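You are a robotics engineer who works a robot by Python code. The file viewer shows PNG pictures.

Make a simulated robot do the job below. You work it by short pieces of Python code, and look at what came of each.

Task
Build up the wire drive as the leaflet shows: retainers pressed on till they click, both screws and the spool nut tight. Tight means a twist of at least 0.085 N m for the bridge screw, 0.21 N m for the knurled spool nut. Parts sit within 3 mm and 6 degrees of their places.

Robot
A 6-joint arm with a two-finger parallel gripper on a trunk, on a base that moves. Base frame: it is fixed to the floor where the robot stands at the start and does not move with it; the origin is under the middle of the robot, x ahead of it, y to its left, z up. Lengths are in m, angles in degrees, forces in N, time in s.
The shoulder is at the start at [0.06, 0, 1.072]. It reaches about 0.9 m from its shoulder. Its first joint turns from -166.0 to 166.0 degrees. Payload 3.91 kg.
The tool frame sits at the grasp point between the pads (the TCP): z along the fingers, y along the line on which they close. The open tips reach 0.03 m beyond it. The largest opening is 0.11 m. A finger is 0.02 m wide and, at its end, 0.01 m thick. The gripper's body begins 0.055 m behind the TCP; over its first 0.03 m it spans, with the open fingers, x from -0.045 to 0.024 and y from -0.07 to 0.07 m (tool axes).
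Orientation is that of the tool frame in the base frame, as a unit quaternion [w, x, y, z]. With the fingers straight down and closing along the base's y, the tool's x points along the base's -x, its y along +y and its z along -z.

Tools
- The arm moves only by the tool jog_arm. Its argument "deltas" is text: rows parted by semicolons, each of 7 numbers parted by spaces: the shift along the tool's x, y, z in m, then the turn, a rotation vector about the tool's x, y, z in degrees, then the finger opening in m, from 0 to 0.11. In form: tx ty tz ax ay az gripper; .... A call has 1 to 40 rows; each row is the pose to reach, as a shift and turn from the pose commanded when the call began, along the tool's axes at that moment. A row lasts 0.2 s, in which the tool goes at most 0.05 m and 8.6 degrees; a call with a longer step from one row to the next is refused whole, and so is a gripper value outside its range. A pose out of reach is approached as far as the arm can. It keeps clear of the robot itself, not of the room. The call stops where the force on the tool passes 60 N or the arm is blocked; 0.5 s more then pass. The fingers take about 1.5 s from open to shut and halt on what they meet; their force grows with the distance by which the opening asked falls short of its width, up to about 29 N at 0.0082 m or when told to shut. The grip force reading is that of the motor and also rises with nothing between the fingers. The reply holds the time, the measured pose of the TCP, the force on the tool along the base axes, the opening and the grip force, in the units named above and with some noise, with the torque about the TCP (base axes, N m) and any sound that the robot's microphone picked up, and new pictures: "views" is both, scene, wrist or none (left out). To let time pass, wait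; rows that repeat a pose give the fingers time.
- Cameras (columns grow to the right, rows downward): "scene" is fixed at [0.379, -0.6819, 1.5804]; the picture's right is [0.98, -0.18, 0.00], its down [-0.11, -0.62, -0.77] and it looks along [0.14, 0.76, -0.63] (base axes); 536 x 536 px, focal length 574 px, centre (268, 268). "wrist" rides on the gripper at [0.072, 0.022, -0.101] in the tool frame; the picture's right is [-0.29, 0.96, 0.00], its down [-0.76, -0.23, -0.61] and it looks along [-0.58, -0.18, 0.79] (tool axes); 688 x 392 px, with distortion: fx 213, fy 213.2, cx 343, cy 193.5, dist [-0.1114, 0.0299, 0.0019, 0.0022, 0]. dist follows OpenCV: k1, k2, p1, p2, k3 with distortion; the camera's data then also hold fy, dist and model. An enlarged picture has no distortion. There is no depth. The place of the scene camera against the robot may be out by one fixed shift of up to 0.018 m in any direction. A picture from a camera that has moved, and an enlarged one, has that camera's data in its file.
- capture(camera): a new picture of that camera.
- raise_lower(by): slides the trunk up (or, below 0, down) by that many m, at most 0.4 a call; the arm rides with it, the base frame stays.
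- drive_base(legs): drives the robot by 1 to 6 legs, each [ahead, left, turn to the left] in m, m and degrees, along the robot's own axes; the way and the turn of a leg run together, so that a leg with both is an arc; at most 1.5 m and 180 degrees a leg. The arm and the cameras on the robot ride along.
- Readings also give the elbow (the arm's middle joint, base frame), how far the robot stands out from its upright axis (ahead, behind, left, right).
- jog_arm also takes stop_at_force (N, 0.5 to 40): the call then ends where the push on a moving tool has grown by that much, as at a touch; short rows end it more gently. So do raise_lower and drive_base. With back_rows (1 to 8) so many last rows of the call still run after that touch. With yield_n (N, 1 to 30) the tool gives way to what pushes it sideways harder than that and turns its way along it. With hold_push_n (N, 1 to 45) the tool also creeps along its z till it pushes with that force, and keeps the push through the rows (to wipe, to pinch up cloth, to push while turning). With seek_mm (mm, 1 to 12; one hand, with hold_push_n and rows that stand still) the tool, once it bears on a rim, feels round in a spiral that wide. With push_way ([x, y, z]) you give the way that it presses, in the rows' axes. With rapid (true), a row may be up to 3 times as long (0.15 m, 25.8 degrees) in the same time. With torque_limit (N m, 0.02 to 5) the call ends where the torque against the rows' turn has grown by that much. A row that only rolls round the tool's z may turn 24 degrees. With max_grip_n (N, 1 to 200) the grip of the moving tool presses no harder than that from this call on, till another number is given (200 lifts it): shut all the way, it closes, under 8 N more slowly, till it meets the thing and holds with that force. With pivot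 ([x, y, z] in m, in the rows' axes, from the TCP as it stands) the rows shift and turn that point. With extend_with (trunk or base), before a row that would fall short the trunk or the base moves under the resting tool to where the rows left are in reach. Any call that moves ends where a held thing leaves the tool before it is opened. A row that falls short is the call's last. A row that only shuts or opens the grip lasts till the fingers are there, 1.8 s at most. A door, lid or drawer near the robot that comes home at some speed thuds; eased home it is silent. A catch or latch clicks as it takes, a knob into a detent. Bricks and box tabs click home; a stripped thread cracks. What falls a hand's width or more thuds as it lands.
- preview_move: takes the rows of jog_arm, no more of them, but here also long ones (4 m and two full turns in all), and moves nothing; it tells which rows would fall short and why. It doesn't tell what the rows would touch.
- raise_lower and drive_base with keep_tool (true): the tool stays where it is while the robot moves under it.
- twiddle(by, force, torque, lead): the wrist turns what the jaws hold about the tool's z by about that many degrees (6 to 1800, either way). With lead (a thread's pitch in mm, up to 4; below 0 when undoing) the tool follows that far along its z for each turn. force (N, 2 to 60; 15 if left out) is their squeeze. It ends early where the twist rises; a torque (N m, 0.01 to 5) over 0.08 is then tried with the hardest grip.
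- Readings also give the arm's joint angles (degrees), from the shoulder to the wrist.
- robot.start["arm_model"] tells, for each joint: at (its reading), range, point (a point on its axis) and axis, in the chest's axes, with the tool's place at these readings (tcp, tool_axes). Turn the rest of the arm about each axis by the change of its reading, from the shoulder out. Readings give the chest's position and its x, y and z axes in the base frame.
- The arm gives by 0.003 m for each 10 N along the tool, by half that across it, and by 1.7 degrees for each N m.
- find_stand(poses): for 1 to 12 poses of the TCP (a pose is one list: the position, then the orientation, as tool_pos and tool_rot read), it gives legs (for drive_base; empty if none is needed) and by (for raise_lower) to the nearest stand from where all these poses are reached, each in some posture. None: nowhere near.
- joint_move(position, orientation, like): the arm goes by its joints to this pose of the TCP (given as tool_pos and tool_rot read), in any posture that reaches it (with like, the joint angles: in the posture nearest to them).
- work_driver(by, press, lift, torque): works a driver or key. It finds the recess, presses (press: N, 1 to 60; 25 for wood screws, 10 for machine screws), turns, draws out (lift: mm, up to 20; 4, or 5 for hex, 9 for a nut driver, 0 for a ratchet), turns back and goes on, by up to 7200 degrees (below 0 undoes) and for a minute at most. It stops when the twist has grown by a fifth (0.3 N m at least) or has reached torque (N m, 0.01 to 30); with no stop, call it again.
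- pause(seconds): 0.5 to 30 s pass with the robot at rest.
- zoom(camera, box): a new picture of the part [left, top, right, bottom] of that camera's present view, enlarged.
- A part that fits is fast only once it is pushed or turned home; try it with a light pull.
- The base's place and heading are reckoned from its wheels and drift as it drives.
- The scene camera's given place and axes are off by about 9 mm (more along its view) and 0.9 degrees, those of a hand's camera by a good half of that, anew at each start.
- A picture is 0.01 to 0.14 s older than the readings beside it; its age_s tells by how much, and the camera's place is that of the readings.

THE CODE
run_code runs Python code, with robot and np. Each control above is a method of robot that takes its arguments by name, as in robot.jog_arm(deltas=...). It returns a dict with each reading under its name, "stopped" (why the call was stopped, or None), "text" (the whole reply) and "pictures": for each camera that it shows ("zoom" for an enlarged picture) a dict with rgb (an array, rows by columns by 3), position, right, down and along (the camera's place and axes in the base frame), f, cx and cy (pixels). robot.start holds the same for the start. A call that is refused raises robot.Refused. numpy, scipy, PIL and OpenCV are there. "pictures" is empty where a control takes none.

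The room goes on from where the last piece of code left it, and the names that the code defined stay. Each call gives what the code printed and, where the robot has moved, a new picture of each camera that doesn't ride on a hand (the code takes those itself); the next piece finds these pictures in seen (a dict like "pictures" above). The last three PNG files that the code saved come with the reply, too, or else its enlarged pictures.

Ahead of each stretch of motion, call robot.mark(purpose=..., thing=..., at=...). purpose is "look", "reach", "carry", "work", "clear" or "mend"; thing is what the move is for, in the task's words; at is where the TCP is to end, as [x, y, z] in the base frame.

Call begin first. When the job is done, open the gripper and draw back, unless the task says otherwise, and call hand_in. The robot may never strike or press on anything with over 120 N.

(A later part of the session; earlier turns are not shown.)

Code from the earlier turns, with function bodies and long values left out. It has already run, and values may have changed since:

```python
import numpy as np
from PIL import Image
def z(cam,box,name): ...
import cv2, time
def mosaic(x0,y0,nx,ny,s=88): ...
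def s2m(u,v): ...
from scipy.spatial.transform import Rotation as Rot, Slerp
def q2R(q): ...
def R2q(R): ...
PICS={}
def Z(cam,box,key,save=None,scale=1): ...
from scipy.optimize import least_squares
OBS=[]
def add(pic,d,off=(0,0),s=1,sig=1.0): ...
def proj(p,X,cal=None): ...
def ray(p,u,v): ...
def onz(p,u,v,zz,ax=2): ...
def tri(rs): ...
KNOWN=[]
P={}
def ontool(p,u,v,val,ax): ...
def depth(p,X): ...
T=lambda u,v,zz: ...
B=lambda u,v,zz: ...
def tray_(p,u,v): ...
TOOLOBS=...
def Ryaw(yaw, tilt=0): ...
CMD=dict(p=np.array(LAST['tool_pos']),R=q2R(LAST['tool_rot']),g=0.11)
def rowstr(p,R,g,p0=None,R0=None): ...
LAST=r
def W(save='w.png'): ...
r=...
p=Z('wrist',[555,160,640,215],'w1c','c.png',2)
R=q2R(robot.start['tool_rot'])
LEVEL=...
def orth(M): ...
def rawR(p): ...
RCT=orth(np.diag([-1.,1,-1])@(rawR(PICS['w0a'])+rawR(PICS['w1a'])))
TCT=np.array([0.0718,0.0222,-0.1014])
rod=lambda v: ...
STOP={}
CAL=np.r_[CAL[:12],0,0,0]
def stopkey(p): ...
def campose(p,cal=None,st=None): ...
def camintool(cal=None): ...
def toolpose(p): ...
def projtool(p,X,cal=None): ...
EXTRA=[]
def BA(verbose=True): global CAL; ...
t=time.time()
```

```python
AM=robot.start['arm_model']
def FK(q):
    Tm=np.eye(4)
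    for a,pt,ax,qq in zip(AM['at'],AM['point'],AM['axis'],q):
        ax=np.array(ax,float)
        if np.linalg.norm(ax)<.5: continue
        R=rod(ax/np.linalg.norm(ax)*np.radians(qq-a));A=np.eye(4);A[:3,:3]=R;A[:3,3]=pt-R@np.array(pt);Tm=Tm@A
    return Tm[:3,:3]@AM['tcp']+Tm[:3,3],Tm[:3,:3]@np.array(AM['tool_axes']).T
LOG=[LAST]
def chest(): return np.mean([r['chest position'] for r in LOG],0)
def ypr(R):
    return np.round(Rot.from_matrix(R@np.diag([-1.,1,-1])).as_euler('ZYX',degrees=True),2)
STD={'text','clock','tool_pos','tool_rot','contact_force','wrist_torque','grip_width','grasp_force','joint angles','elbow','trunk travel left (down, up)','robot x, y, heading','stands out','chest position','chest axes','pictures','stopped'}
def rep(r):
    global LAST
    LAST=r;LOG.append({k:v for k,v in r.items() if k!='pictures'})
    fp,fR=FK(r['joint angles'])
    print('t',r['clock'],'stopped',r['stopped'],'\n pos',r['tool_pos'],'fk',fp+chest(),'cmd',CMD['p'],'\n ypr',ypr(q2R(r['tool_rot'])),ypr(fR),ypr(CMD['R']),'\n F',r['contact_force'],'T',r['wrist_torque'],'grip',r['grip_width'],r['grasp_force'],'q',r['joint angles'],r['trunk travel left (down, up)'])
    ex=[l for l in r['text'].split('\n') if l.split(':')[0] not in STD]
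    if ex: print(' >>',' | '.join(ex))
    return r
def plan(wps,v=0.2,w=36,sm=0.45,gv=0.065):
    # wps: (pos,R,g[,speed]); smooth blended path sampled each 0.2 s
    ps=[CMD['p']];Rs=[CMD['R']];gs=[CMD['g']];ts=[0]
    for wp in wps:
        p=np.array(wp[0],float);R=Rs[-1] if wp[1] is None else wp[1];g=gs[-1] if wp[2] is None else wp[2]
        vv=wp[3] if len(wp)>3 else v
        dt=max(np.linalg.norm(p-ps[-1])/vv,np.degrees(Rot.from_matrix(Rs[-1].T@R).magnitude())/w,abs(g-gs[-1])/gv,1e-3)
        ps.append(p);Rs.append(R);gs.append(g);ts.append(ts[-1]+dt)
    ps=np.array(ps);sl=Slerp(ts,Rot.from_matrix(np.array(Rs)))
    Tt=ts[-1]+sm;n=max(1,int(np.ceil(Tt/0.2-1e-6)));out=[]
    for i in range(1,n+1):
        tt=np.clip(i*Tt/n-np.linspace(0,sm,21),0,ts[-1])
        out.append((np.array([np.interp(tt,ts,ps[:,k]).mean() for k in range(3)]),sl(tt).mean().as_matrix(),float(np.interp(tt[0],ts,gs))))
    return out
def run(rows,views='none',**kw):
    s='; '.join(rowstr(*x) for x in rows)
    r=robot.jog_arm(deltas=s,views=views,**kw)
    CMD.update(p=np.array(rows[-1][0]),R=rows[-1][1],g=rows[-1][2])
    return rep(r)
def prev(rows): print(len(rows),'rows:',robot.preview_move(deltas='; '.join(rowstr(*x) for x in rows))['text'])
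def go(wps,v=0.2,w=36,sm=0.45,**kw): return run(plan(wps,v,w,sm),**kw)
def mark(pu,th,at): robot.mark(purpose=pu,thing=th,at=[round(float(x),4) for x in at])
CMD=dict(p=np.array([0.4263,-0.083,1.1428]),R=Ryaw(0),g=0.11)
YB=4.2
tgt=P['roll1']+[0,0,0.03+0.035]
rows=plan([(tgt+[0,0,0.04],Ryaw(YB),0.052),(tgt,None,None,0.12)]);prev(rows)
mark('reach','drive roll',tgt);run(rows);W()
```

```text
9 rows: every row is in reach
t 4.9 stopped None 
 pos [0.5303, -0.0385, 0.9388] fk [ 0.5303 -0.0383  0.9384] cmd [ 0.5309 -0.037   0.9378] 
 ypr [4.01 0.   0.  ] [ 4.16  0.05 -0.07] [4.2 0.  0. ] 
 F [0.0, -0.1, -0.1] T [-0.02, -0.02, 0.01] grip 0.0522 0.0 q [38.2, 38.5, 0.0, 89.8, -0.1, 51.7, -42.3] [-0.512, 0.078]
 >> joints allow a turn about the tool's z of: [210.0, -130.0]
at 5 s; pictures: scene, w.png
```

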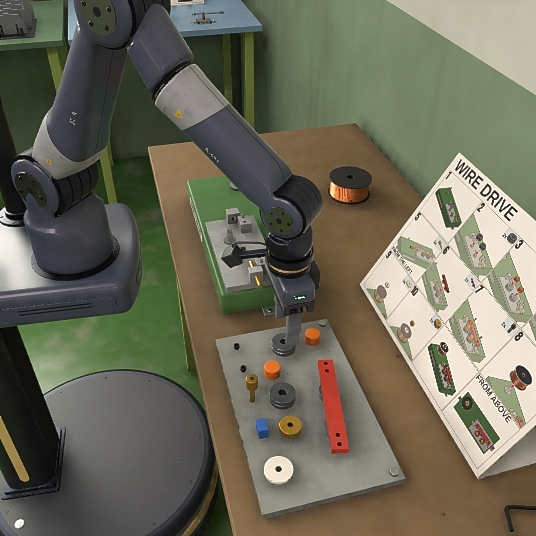

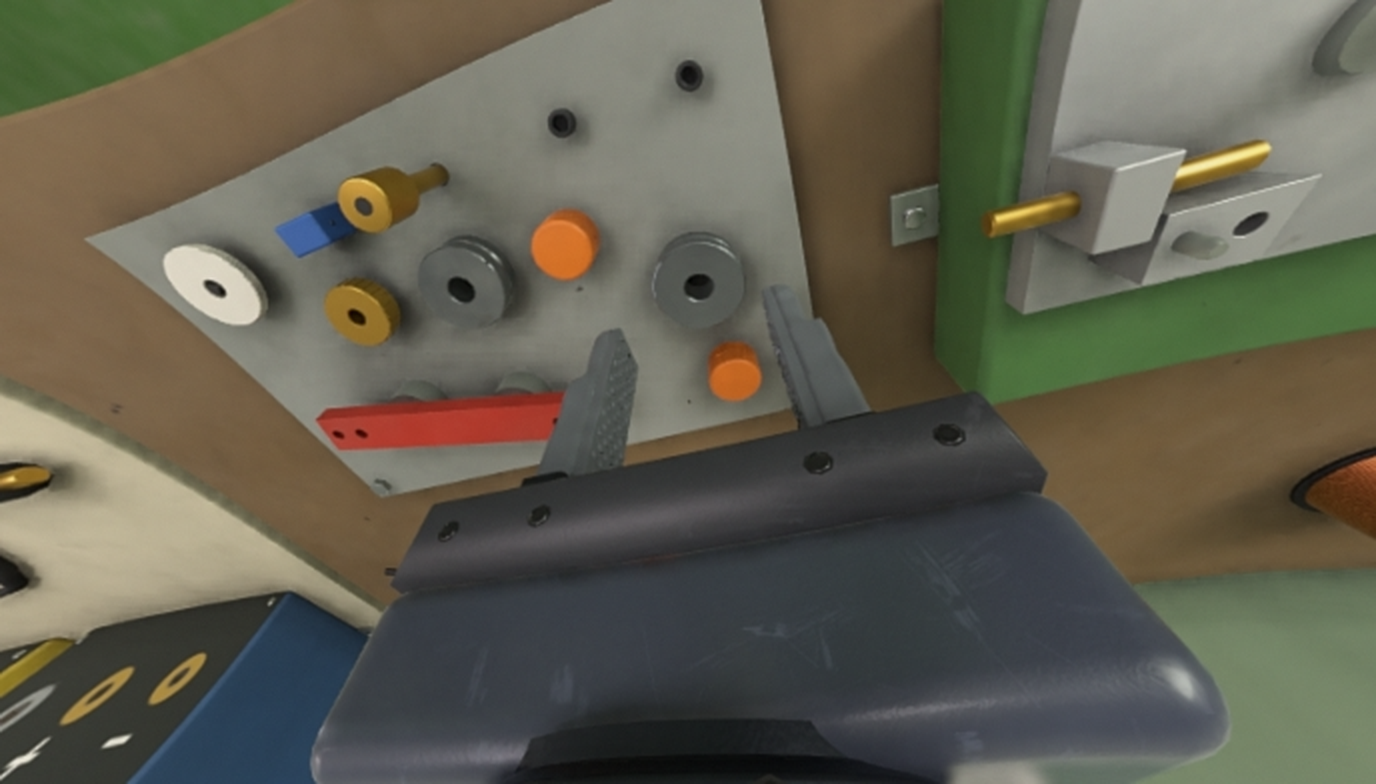

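```python
p=Z('wrist',[250,95,430,205],'w2a','a.png',2)
p=Z('wrist',[70,70,300,250],'w2b','b.png',2)
p=Z('wrist',[440,50,670,170],'w2c','c.png',2)
p=Z('wrist',[260,20,370,80],'w2d')
p=Z('wrist',[290,135,410,205],'w2e')
print(toolpose(p)[0])
```

```text
[ 0.5295 -0.0393  0.9391]
at 5 s; pictures: a.png, b.png, c.png
```

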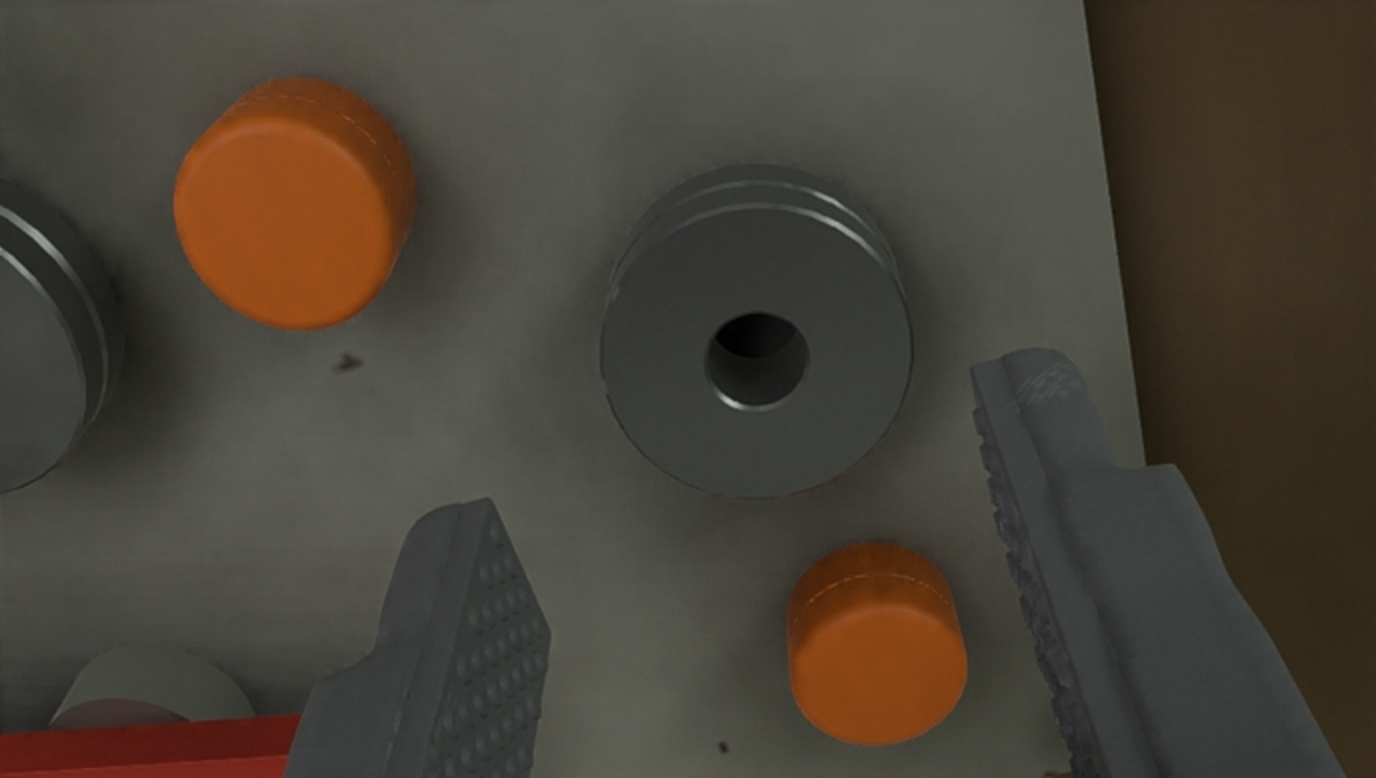

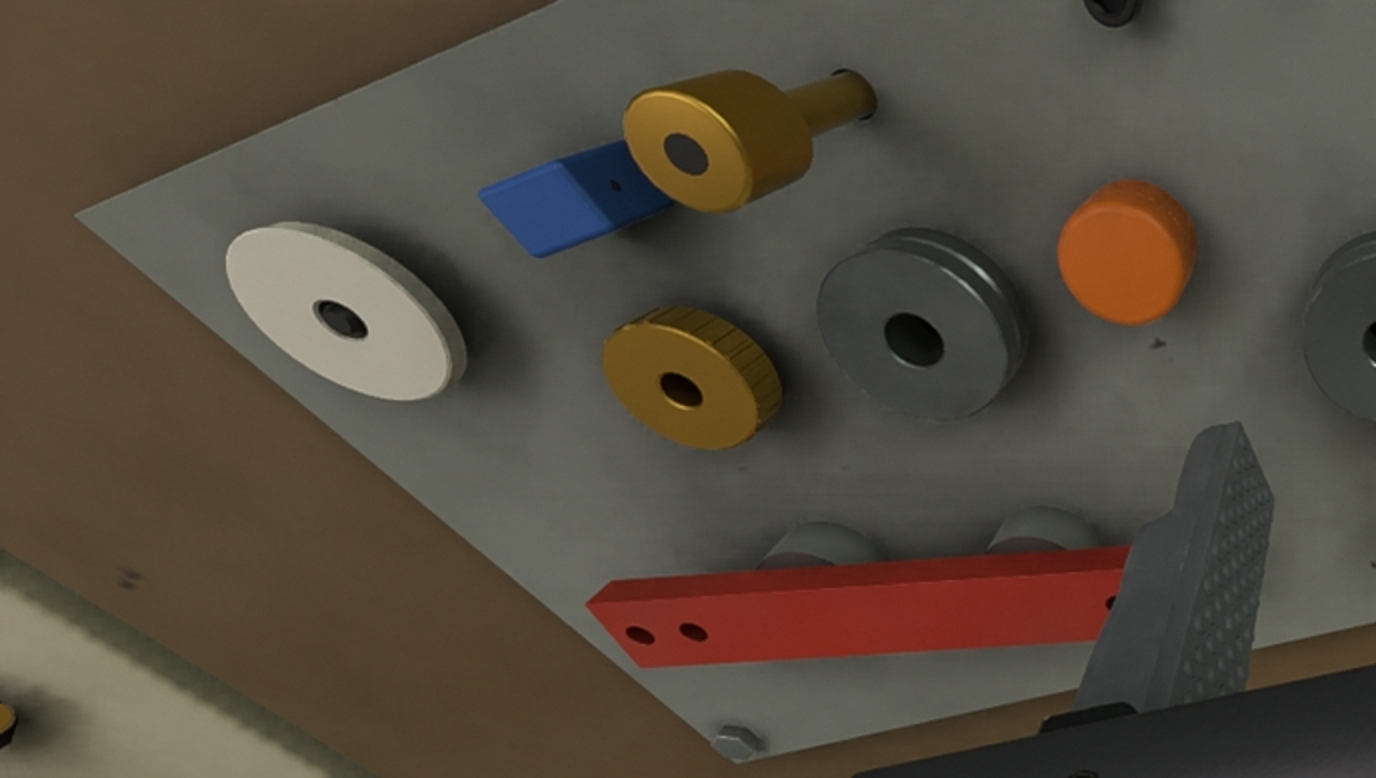

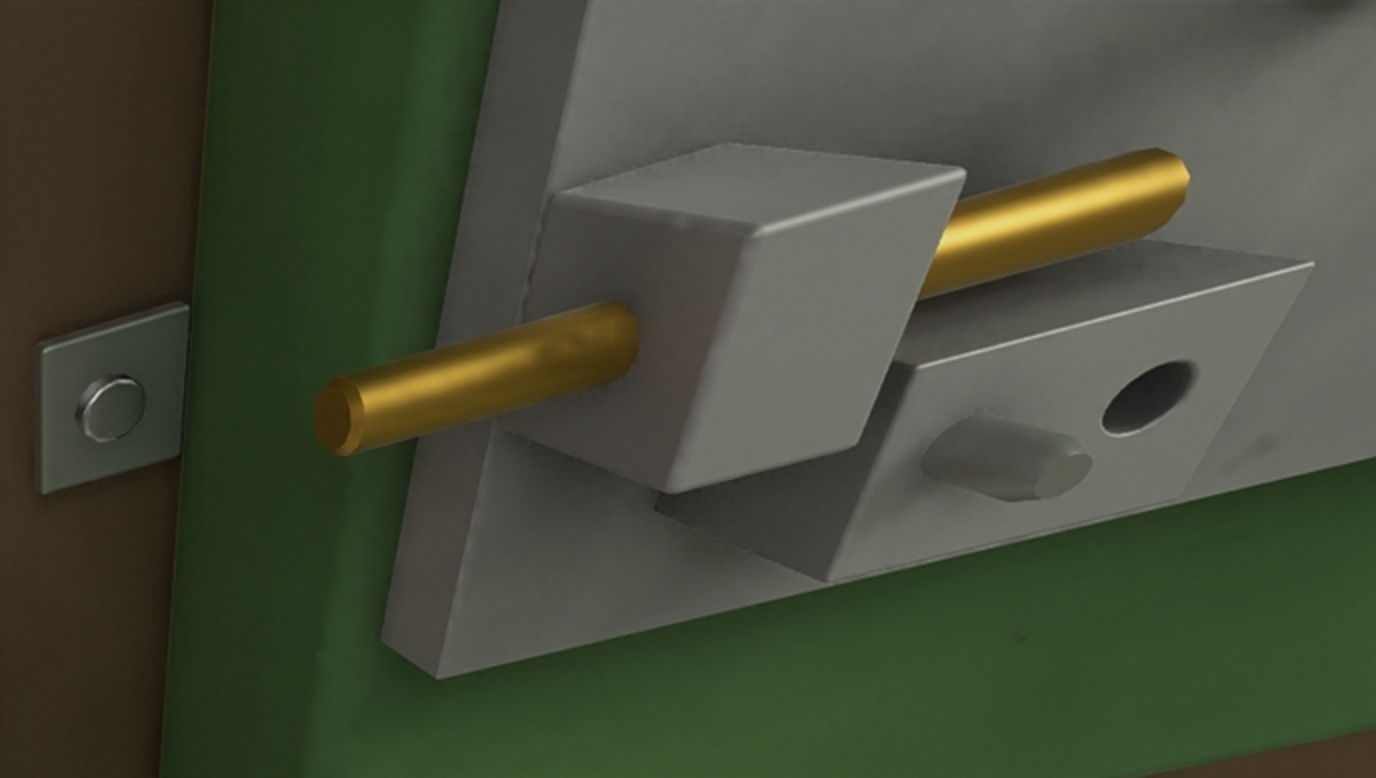

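```python
add('w2a',dict(roll1=(756,362),sp1=(347,362),sp2=(723,747)),s=2,sig=.6)
add('w2a',dict(ret2=(281,227),ret1=(879,679)),s=2,sig=1.5)
add('w2b',dict(tNL=(74,215),tNR=(737,764),wash=(341,319),tube=(686,154),nut=(681,390),roll2=(914,340),bh4=(640,635),bh3=(693,632),sp1=(1158,344),sp3=(129,578)),s=2,sig=.5)
add('w2c',dict(pNR=(438,679),outl=(332,417),tab=(114,409),holeN=(1150,399),pinN=(1063,475),bNL=(917,367),bFL=(1314,262),bNR=(829,582)),s=2,sig=.8)
add('M0',dict(sp1=(481,363),sp2=(733,223)),(150,1330),1,1.2)
add('w1a',dict(sp1=(833,418),sp2=(962,560),sp3=(102,630)),s=2,sig=.5)
add('w0c',dict(sp3=(1286,293)),s=2,sig=1)
LEVEL[0]+=['sp1','sp2']
TOOLOBS+=[('w2a',(1,-0.0261),491/2,497/2,1.5),('w2a',(-1,-0.0261),552/2,634/2,1.5),('w2a',(1,0.0261),970/2,367/2,1.5)]
import inspect
CALSIG=[0.001,0.0007,0.001]
BA()
def ZS(X,key,half=44,save=None,scale=2):
    u,v=proj('S',X);u=int(np.clip(u,half,536-half));v=int(np.clip(v,half,536-half))
    return Z('scene',[u-half,v-half,u+half,v+half],key,save,scale)
def circ(c,r,n=48,ax=None):
    a=np.linspace(0,2*np.pi,n+1)
    if ax is None: e1,e2=np.array([1.,0,0]),np.array([0,1.,0])
    else:
        ax=np.array(ax,float);ax/=np.linalg.norm(ax);e1=np.cross(ax,[0,0,1] if abs(ax[2])<.9 else [1,0,0]);e1/=np.linalg.norm(e1);e2=np.cross(ax,e1)
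    return np.array(c)+r*(np.cos(a)[:,None]*e1+np.sin(a)[:,None]*e2)
def fingers(g):
    out=[]
    for s in (1,-1):
        y=s*g/2
        out.append(np.array([[.009,y,0],[.009,y,.03],[-.009,y,.03],[-.009,y,0]]))
        out.append(np.array([[.009,y,.03],[.009,y+s*.01,.03],[-.009,y+s*.01,.03],[-.009,y,.03]]))
    return out
def overlay(key,curves=(),tcurves=(),save='a.png',scale=2,gain=1.0,dots=False):
    p=PICS[key];im=cv2.resize(p['rgb'],None,fx=scale,fy=scale,interpolation=cv2.INTER_CUBIC)
    if gain!=1: im=(255*(im/255.)**(1/gain)).astype(np.uint8)
    for cs,fn,col in ((curves,proj,(0,255,255)),(tcurves,projtool,(255,0,255))):
        for c in cs:
            uv=np.atleast_2d(fn(p,np.array(c)))*scale-.5
            if len(uv)==1 or len(uv)>12:
                for q in uv: cv2.circle(im,tuple(np.round(q*16).astype(int).tolist()),16,col,-1,cv2.LINE_AA,4)
            else: cv2.polylines(im,[np.round(uv*16).astype(np.int32)],False,col,1,cv2.LINE_AA,4)
    if save: Image.fromarray(im).save(save)
    return im
tp,tR=toolpose('w2a');print(tp,ypr(tR))
ZS(tp-[0,0,0.03],'s2')
overlay('s2',[tp+c@tR.T for c in fingers(.0522)]+[circ(P['roll1'],.02),circ(P['ret1'],.013),circ(P['ret2'],.013)],save='a.png')
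overlay('w2a',[circ(P['roll1'],.02),circ(P['ret1'],.013),circ(P['ret2'],.013)],fingers(.0522),save='b.png')
overlay('w2d',[circ(P['s1'],.005),circ(P['s2'],.005)],save='c.png',gain=1.5)
```

```text
cal [-0.0031  0.0054  0.0059  0.0009  0.0088  0.0021 -0.0041  0.0018 -0.0081  0.006  -0.0002 -0.0023  0.0004  0.0002  0.0003] 
sd [0.0028 0.0022 0.003  0.0019 0.0031 0.0028 0.0004 0.0006 0.0016 0.0021 0.0025 0.003  0.0002 0.0007 0.0004] cost 49.02906765846653 568
[ 0.237  -0.2997  1.2449] [ 0.0006 -0.0001 -0.001   0.0025 -0.0004  0.0013]
[ 0.3539 -0.0608  1.244 ] [ 0.0001 -0.     -0.0001 -0.0009  0.0001 -0.0005]
[ 0.4561 -0.0222  1.0403] [-0.0001  0.      0.0001  0.001   0.      0.    ]
aFL [0.4948 0.2583 0.933 ] [1.6 1.3 1.8] w1b:0.2 M0:0.8
aNL [0.4967 0.2286 0.933 ] [1.5 1.2 1.8] w1b:0.3 M0:1.7
aNR [0.5185 0.2307 0.933 ] [1.5 1.2 1.8] w1b:0.3 M0:2.1
bFL [0.5044 0.1291 0.933 ] [1.2 0.9 1.8] w1b:0.1 M0:2.6 w2c:0.4
bFR [0.5262 0.1312 0.933 ] [1.3 0.9 1.8] w1b:0.3 M0:2.0
bNL [0.5065 0.0995 0.933 ] [1.2 0.8 1.8] w1b:0.4 w2c:0.4
bNR [0.5282 0.1014 0.933 ] [1.2 0.8 1.8] w1b:0.2 M0:1.2 w2c:0.2
bh1 [ 0.5796 -0.1054  0.8883] [1.2 0.8 1.9] M0:0.5 w1a:0.1
bh2 [ 0.5776 -0.1201  0.8883] [1.2 0.8 1.9] M0:0.5 w1a:0.2
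bh3 [ 0.562  -0.2349  0.8883] [1.3 0.9 1.9] M0:0.2 w0a:0.4 w1a:0.3 w2b:0.1
bh4 [ 0.5599 -0.2495  0.8883] [1.3 1.  1.9] M0:0.2 w0a:0.5 w1a:0.2 w2b:0.1
boltF [0.6056 0.0048 0.8655] [1.3 0.9 2. ] M0:1.1 w0a:0.4 w1a:0.1
boltN [ 0.6277 -0.2889  0.8649] [1.6 1.2 2. ] M0:0.9 w1a:0.4
holeF [0.5057 0.2373 0.933 ] [1.5 1.2 1.8] M0:0.7 w1b:0.1
holeN [0.5145 0.1223 0.933 ] [1.2 0.9 1.8] M0:1.0 w0b:0.7 w1b:0.2 w2c:0.1
iFL [0.4746 0.2839 0.9356] [1.6 1.7 1.9] w1b:0.1 M0:0.4
iFR [0.4981 0.2862 0.9356] [1.7 1.7 1.9] w1b:0.2 M0:1.6
iNL [0.4759 0.2643 0.9356] [1.6 1.6 1.9] w1b:0.2 M0:1.9
iNR [0.4997 0.2666 0.9356] [1.6 1.6 1.9] w1b:0.1 M0:0.4
inl [0.4874 0.2645 0.9245] [1.7 2.  2.3] M0:0.4 w1b:0.1
kFL [0.4895 0.1865 0.9114] [1.4 1.1 1.9] w1b:0.2 M0:0.8
kFR [0.4984 0.1873 0.9114] [1.4 1.1 1.9] w1b:0.2 M0:1.5
kNL [0.4903 0.1696 0.9114] [1.3 1.  1.9] w1b:0.3 M0:1.3
kNR [0.4992 0.1704 0.9114] [1.3 1.  1.9] w1b:0.2 M0:1.5
nut [ 0.5028 -0.1989  0.8769] [1.1 0.8 1.9] M0:0.3 w0a:0.1 w1a:0.2 w2b:0.1
oFL [0.4895 0.0941 0.935 ] [1.2 0.8 1.8] w1b:0.4 M0:1.4
oFR [0.5124 0.0959 0.935 ] [1.2 0.8 1.8] w1b:0.3 M0:1.5
oNL [0.4904 0.0787 0.935 ] [1.1 0.8 1.8] w1b:0.3 M0:1.1
oNR [0.5135 0.0802 0.935 ] [1.2 0.8 1.8] w1b:0.2 M0:1.1
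outl [0.5031 0.0534 0.9247] [1.2 0.9 2. ] M0:0.6 w0b:0.6 w2c:0.3
pFL [0.4322 0.2812 0.9114] [1.6 1.5 1.9] M0:1.0 w1b:0.1
pFR [0.5311 0.2886 0.9114] [1.7 1.5 1.9] M0:0.5 w1b:0.0
pNL [0.447  0.0751 0.9114] [1.1 0.8 1.9] M0:0.9 w0b:0.4 w1b:0.1
pNR [0.5465 0.0827 0.9114] [1.2 0.8 1.8] M0:1.1 w0b:0.8 w1b:0.5 w2c:0.7
pinF [0.5038 0.2517 0.9425] [1.6 1.3 1.8] M0:2.2 w1b:0.3
pinN [0.5151 0.1065 0.9425] [1.2 0.9 1.8] M0:1.3 w1b:0.5 w2c:0.3
ret1 [ 0.5782 -0.0298  0.8775] [1.2 0.7 1.9] M0:0.9 w0a:1.9 w1a:0.6 w2a:3.3
ret2 [ 0.4976 -0.0886  0.8776] [1.  0.6 1.9] M0:1.5 w0a:0.8 w1a:0.4 w2a:1.2
roll1 [ 0.5269 -0.0372  0.8769] [1.1 0.6 1.9] M0:0.5 w0a:0.4 w1a:0.6 w2a:0.3
roll2 [ 0.5035 -0.14    0.8769] [1.1 0.7 1.9] M0:0.3 w1a:0.2 w2b:0.1
s1 [ 0.4495 -0.0247  0.8702] [1.  0.7 1.9] M0:1.1 w0a:0.2 w1a:0.3
s2 [ 0.4533 -0.0744  0.8702] [1.  0.6 1.9] M0:0.5 w0a:0.2 w1a:0.3
shF [0.4719 0.2094 0.9394] [1.4 1.3 1.9] M0:0.6 w1b:0.1
shN [0.4766 0.1458 0.9394] [1.3 1.  1.9] M0:1.2 w0b:0.9 w1b:0.3
sp1 [ 0.5217 -0.0934  0.8613] [1.1 0.6 1.9] w2a:0.5 w2b:0.5 M0:0.9 w1a:0.1
sp2 [ 0.5999 -0.0574  0.8613] [1.2 0.7 1.9] w2a:0.1 M0:0.2 w1a:0.2
sp3 [ 0.5301 -0.4439  0.8494] [1.8 1.7 2. ] w2b:0.3 w1a:0.3 w0c:0.2
spin [0.524  0.4469 0.9503] [114.1 869.8 480.1] M0:0.0
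spool [0.7829 0.4303 0.8944] [2.7 2.6 2.2] M0:0.5 w0b:0.3 w1c:0.2
tFL [0.418  0.0032 0.8613] [1.  0.7 1.9] M0:1.0 w0a:0.6 w1a:0.3
tFR [0.6165 0.0176 0.8613] [1.3 0.9 1.9] M0:0.8 w0a:0.7 w1a:0.4
tNL [ 0.4415 -0.3151  0.8613] [1.3 1.1 1.9] M0:0.9 w0a:0.0 w1a:0.4 w2b:0.1
tNR [ 0.6403 -0.3002  0.8613] [1.6 1.2 1.9] M0:1.2 w1a:0.3 w2b:0.4
tab [0.5228 0.0636 0.8563] [1.2 0.8 2. ] M0:0.5 w0b:0.5 w1a:0.3 w1b:0.2 w2c:0.3
tube [ 0.4578 -0.1336  0.9127] [1.  0.7 1.8] M0:1.3 w0a:1.5 w1a:0.4 w2b:0.0
wash [ 0.4723 -0.2628  0.8743] [1.2 1.  1.9] M0:0.8 w0a:0.4 w1a:0.2 w2b:0.3
[ 0.5295 -0.0394  0.939 ] [ 4.13 -0.07 -0.07]
at 5 s; pictures: a.png, b.png, c.png
```

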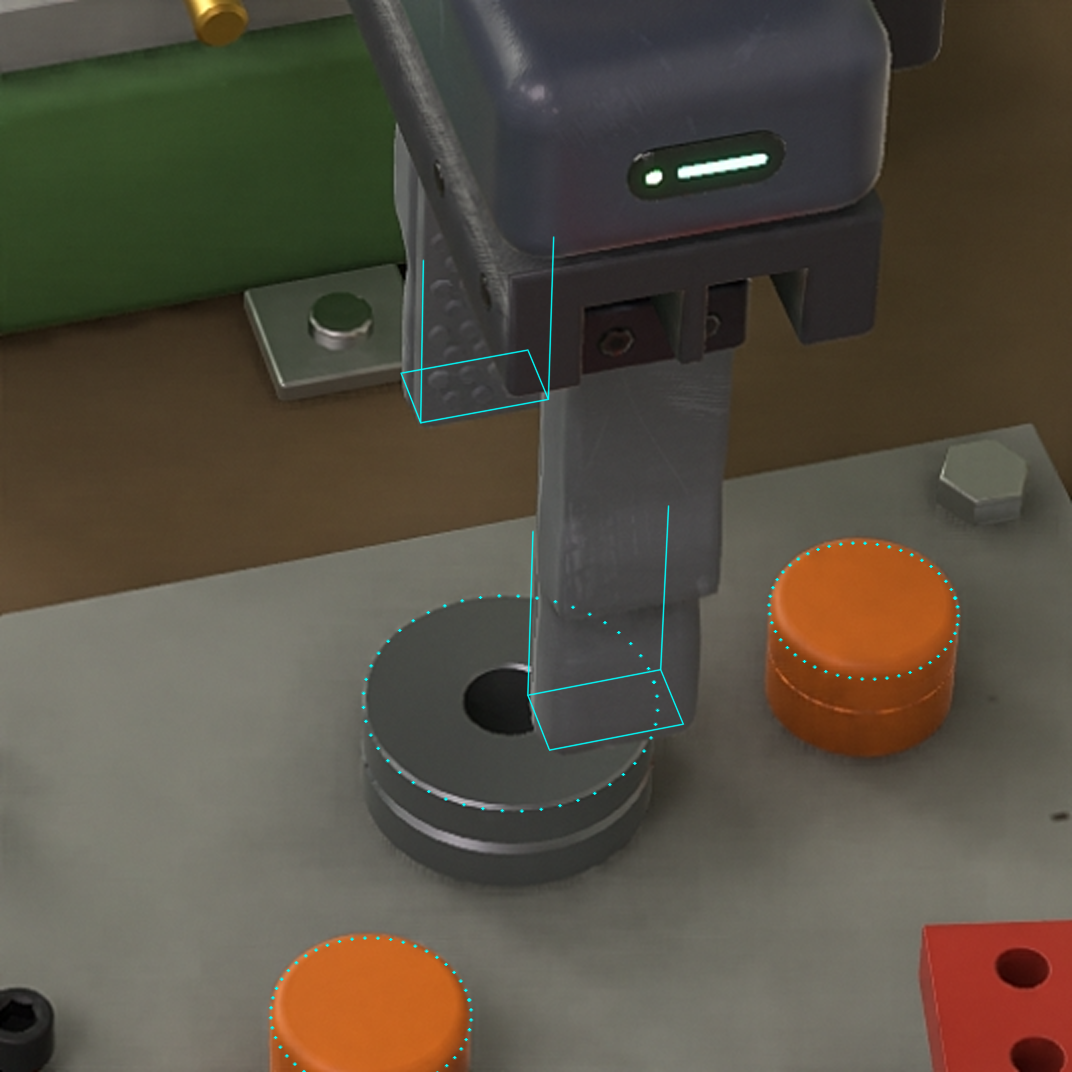

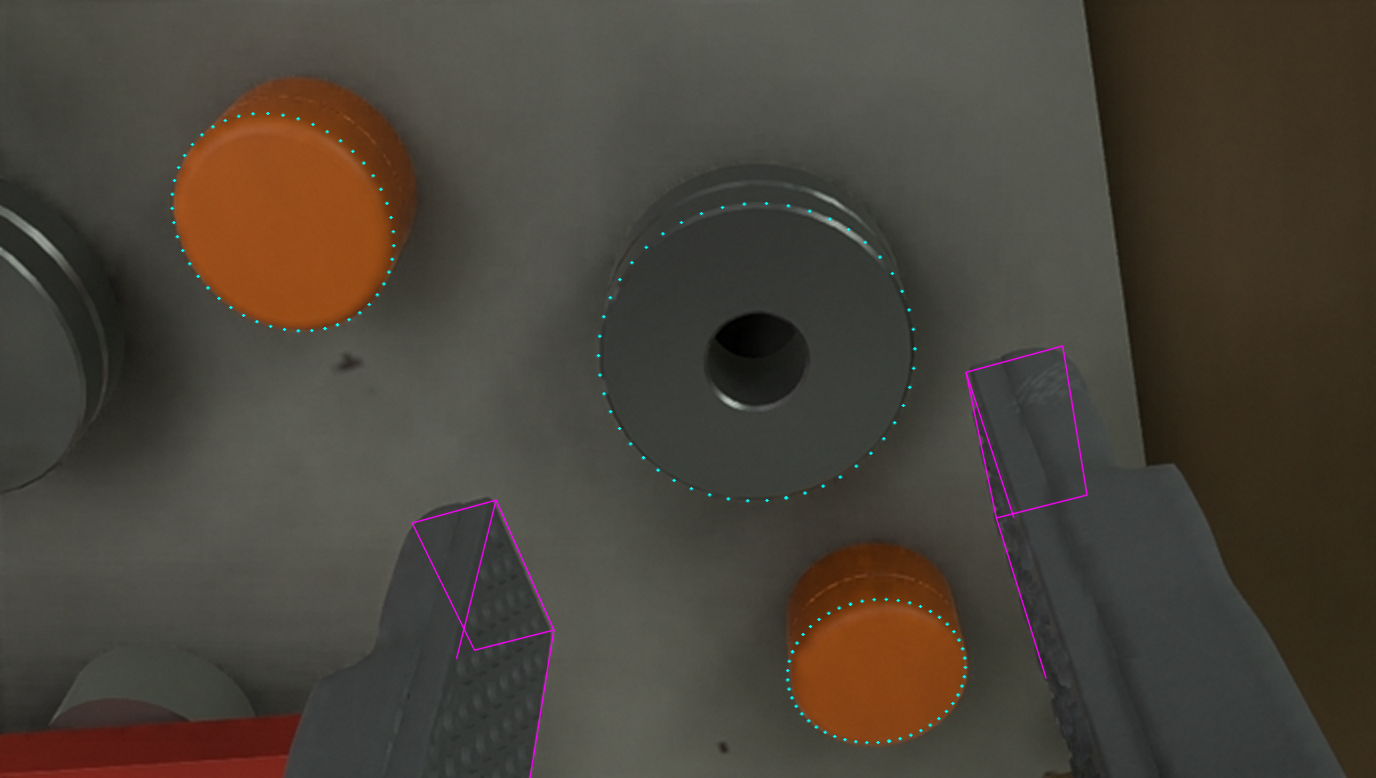

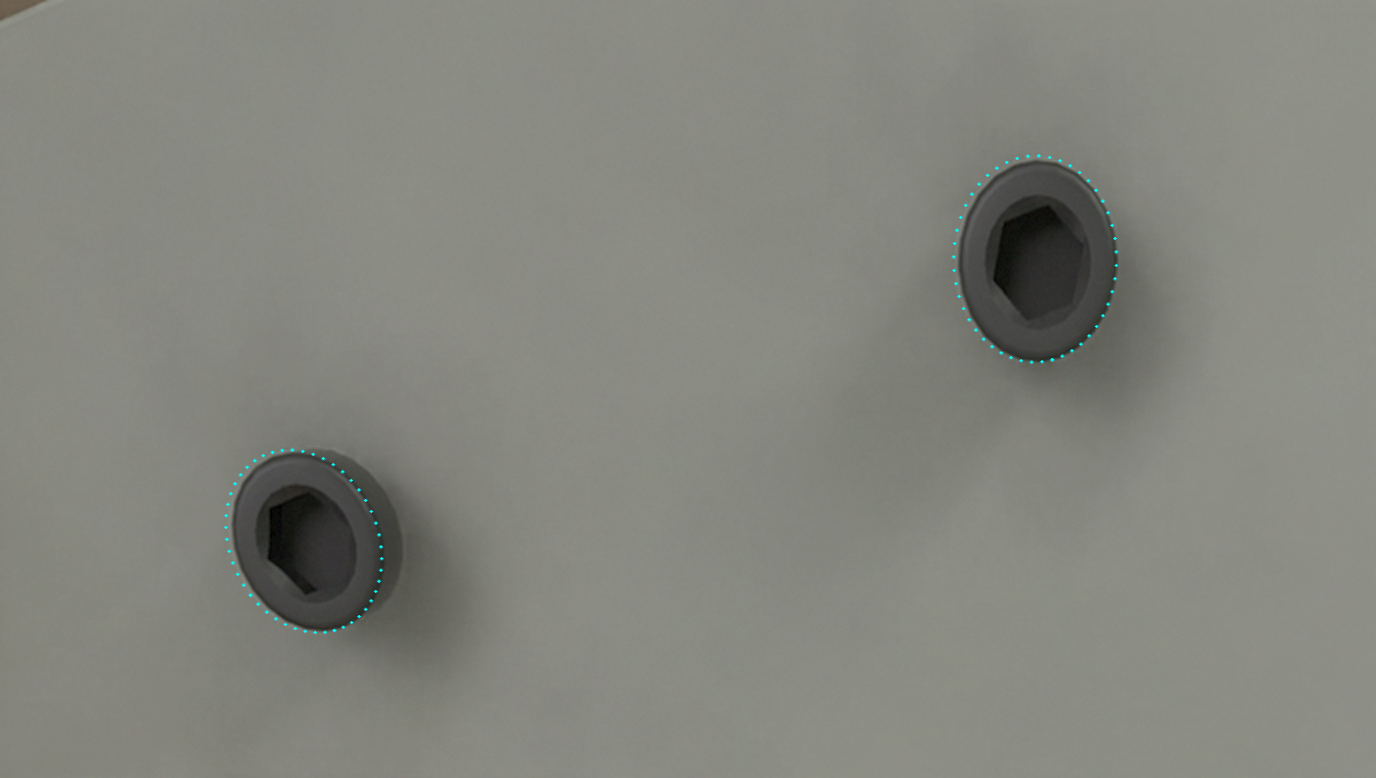

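```python
add('w2d',dict(s1=(1037,263),s2=(306,544)),s=2,sig=1.2)
def dist_prior(X,cal):
    d=lambda a,b:np.linalg.norm(X(a)-X(b))
    return np.array([(d('pinF','pinN')-.146)/.0004,(d('bh1','bh4')-.146)/.0003,(d('holeF','holeN')-.116)/.0003,(d('bh2','bh3')-.116)/.0003,(d('tFL','tNL')-.32)/.0006,(d('shF','shN')-.064)/.0003])
EXTRA=[dist_prior]
BA(False)
tp,tR=toolpose('w2a');print(tp,P['roll1'],P['tFL'])
CMD['p']=tp+[0.0004,0,0]
ZT=P['tFL'][2]
tgt=np.r_[P['roll1'][:2],ZT+0.033]
mark('reach','drive roll',tgt)
rows=plan([(tgt+[0,0,0.028],None,None),(tgt,None,None)],v=0.07)
rows+=[(tgt,rows[-1][1],0.028)]
run(rows)
p=Z('wrist',[270,115,430,215],'w3a');ZS(tgt-[0,0,.02],'s3')
print(toolpose(p)[0])
h=tgt[2]-P['roll1'][2]
overlay('w3a',[circ(P['ret1'],.013),circ(P['ret2'],.013)],fingers(LAST['grip_width'])+[circ([0,0,h],.02),circ([0,0,h],.0065)],save='a.png',gain=1.4)
overlay('s3',[circ(P['roll1'],.02)]+[tgt+c@CMD['R'].T for c in fingers(LAST['grip_width'])],save='b.png');
```

```text
cal [-0.0029  0.0061  0.0042  0.0014  0.0089  0.0022 -0.0041  0.0018 -0.0081  0.0062  0.     -0.0021  0.0004  0.0002  0.0003] 
sd [0.0028 0.0021 0.0018 0.0017 0.0031 0.0028 0.0004 0.0006 0.0016 0.002  0.0025 0.0029 0.0002 0.0007 0.0004] cost 49.838709407415294 578
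[ 0.237  -0.2997  1.2449] [-0.0001 -0.0002 -0.0012  0.0024 -0.0003  0.0013]
[ 0.3539 -0.0608  1.244 ] [-0.      0.     -0.0003 -0.0009  0.0001 -0.0005]
[ 0.4561 -0.0222  1.0403] [ 0.     -0.      0.0004  0.001  -0.     -0.    ]
[ 0.5296 -0.0393  0.9387] [ 0.5272 -0.0371  0.8762] [0.4181 0.0034 0.8605]
t 6.9 stopped None 
 pos [0.5264, -0.0356, 0.8922] fk [ 0.527  -0.0347  0.8926] cmd [ 0.5272 -0.0371  0.8935] 
 ypr [4.01 0.11 0.  ] [ 4.17  0.04 -0.06] [4.2 0.  0. ] 
 F [0.2, -0.1, 0.5] T [-0.06, -0.01, -0.02] grip 0.0391 29.5 q [38.1, 43.3, 0.0, 91.9, -0.1, 44.8, -42.2] [-0.512, 0.078]
 >> joints allow a turn about the tool's z of: [210.0, -130.0]
[ 0.5269 -0.0359  0.8926]
at 7 s; pictures: scene, a.png, b.png
```

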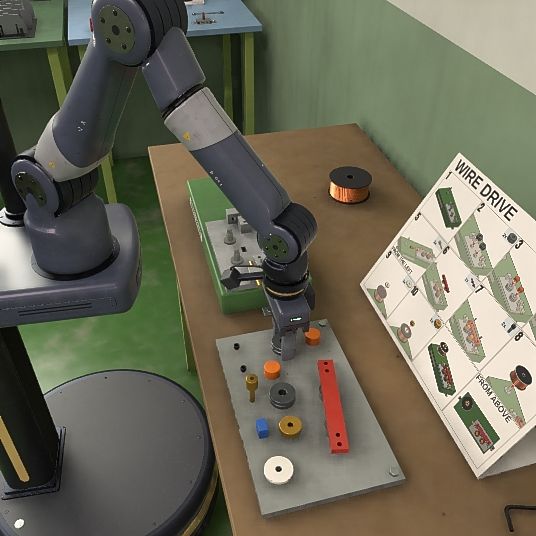

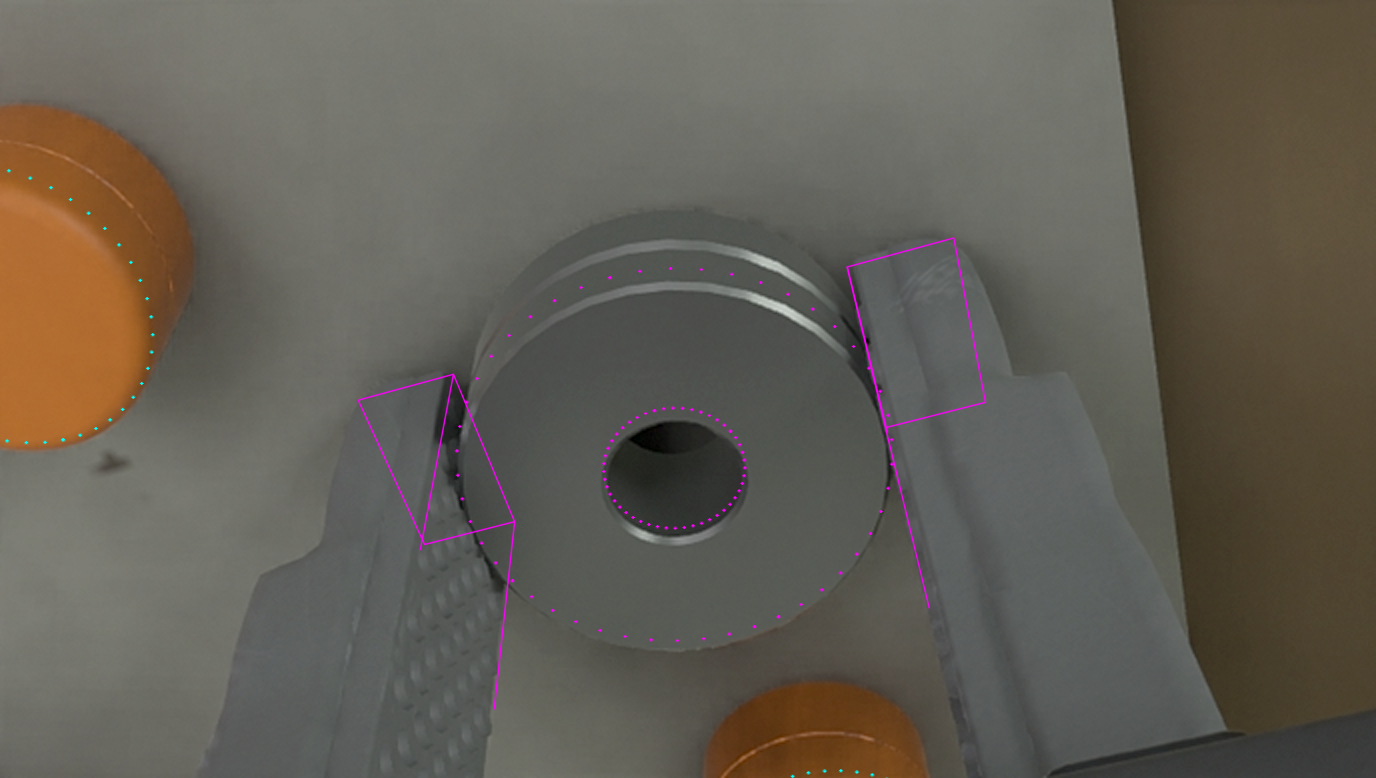

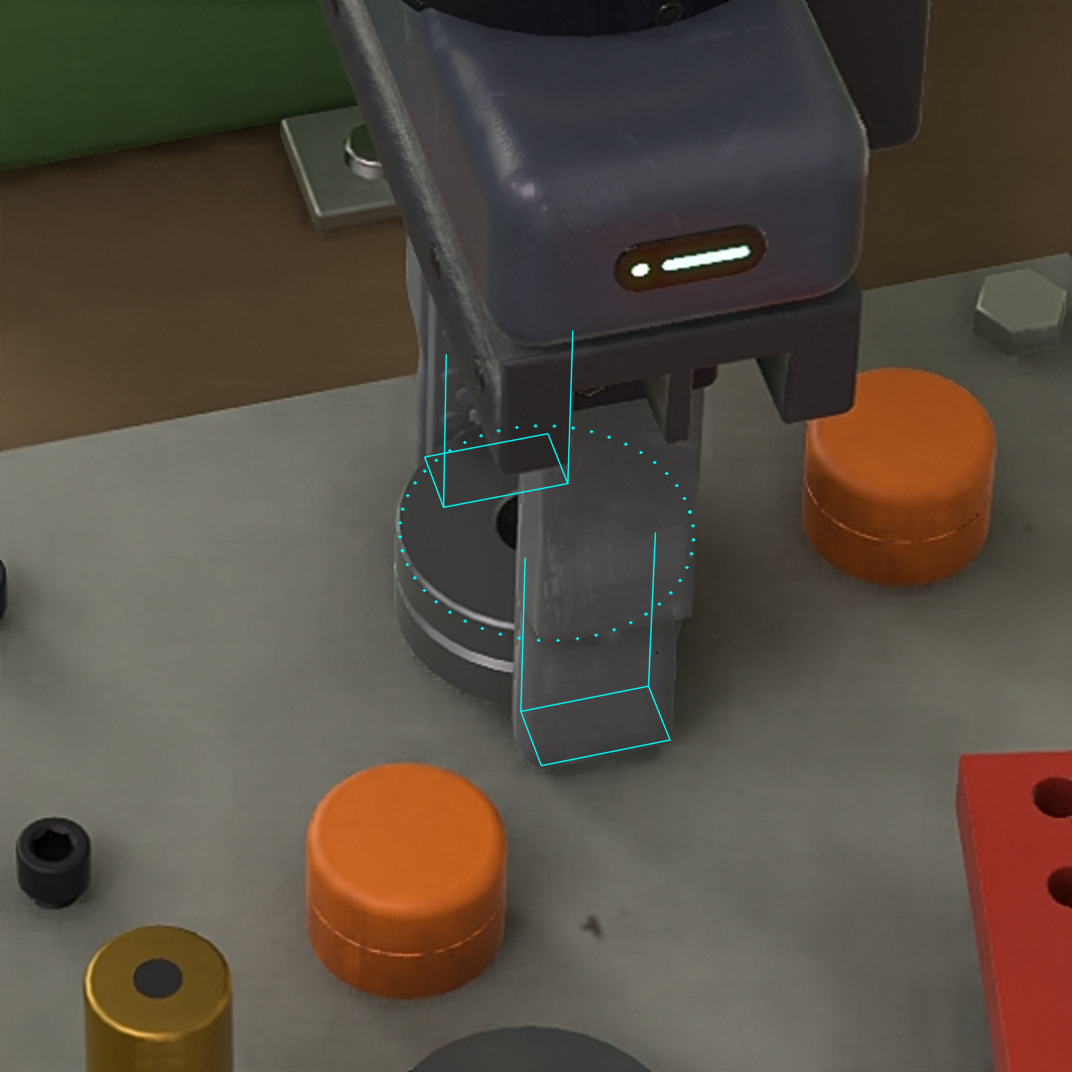

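```python
def ontool(p,u,v,val,ax=2):
    if isinstance(p,str): p=PICS[p]
    C,Rc=camintool(); d=Rc@np.array([(u-p['cx'])/p['f'],(v-p['cy'])/p['f'],1]); return C+d*(val-C[ax])/d[ax]
held=ontool('w3a',675.5/2,482.5/2,0.0164);print(held, proj('w3a',P['sp1'])*2)
CMD['p']=np.array([0.5269,-0.0359,0.8926])
R=CMD['R']
tgt=P['shF']-R@[held[0],held[1],0.032]+[0,0,0.008]
mark('carry','drive roll',tgt)
p0=CMD['p']
rows=plan([(p0+[0,0,0.05],None,None),([p0[0]-.015,p0[1]+0.06,0.995],None,None),(np.r_[tgt[:2],0.995],None,None),(tgt,None,None,0.05)])
run(rows)
def chest(): return np.mean([r['chest position'] for r in LOG],0)
def poly(*n): return np.array([P[k] for k in n])
def model():
    c=[poly('pNL','pNR','pFR','pFL','pNL'),poly('kNL','kNR','kFR','kFL','kNL'),poly('iNL','iNR','iFR','iFL','iNL'),poly('aFL','aNL','aNR'),poly('bNL','bNR','bFR','bFL','bNL')]
    out=[]
    for pl in c:
        for a,b in zip(pl[:-1],pl[1:]): out.append(np.linspace(a,b,max(13,int(np.linalg.norm(a-b)/0.003))))
    out+=[circ(P[k],r,16) for k,r in (('holeN',.0033),('holeF',.0033),('shN',.003),('shF',.003),('pinN',.002),('pinF',.002))]
    out+=[circ(np.r_[P[k][:2],P['pNL'][2]+.004],.012) for k in ('shN','shF')]
    return out
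p=Z('wrist',[200,60,500,230],'w4a');ZS(P['shF'],'s4')
tp,tR=toolpose(p);print(tp,P['shF'])
overlay('w4a',model(),[circ(held,.02)],save='a.png',gain=1.4)
overlay('s4',model()+[tp+circ(held+[0,0,.016],.02)@tR.T],save='b.png');
```

```text
[-0.0008 -0.0001  0.0164] [111.5996 457.5236]
t 8.4 stopped stopped in row 6: the held thing left the tool; the commanded pose is now the measured one 
 pos [0.5, 0.0814, 0.9943] fk [0.5003 0.0806 0.9953] cmd [0.4714 0.2103 0.9788] 
 ypr [ 4.13  0.13 -0.34] [ 4.18 -0.05 -0.32] [4.2 0.  0. ] 
 F [0.2, 0.1, 1.1] T [-0.04, 0.0, -0.01] grip 0.0281 0.1 q [26.1, 21.2, 0.0, 104.7, -0.3, 53.9, -30.1] [-0.512, 0.078]
 >> joints allow a turn about the tool's z of: [200.0, -140.0] | stopped in row 6: the held thing left the tool; the commanded pose is now the measured one
[0.5003 0.0783 0.9957] [0.4722 0.2102 0.9388]
at 8 s; pictures: scene, a.png, b.png
```

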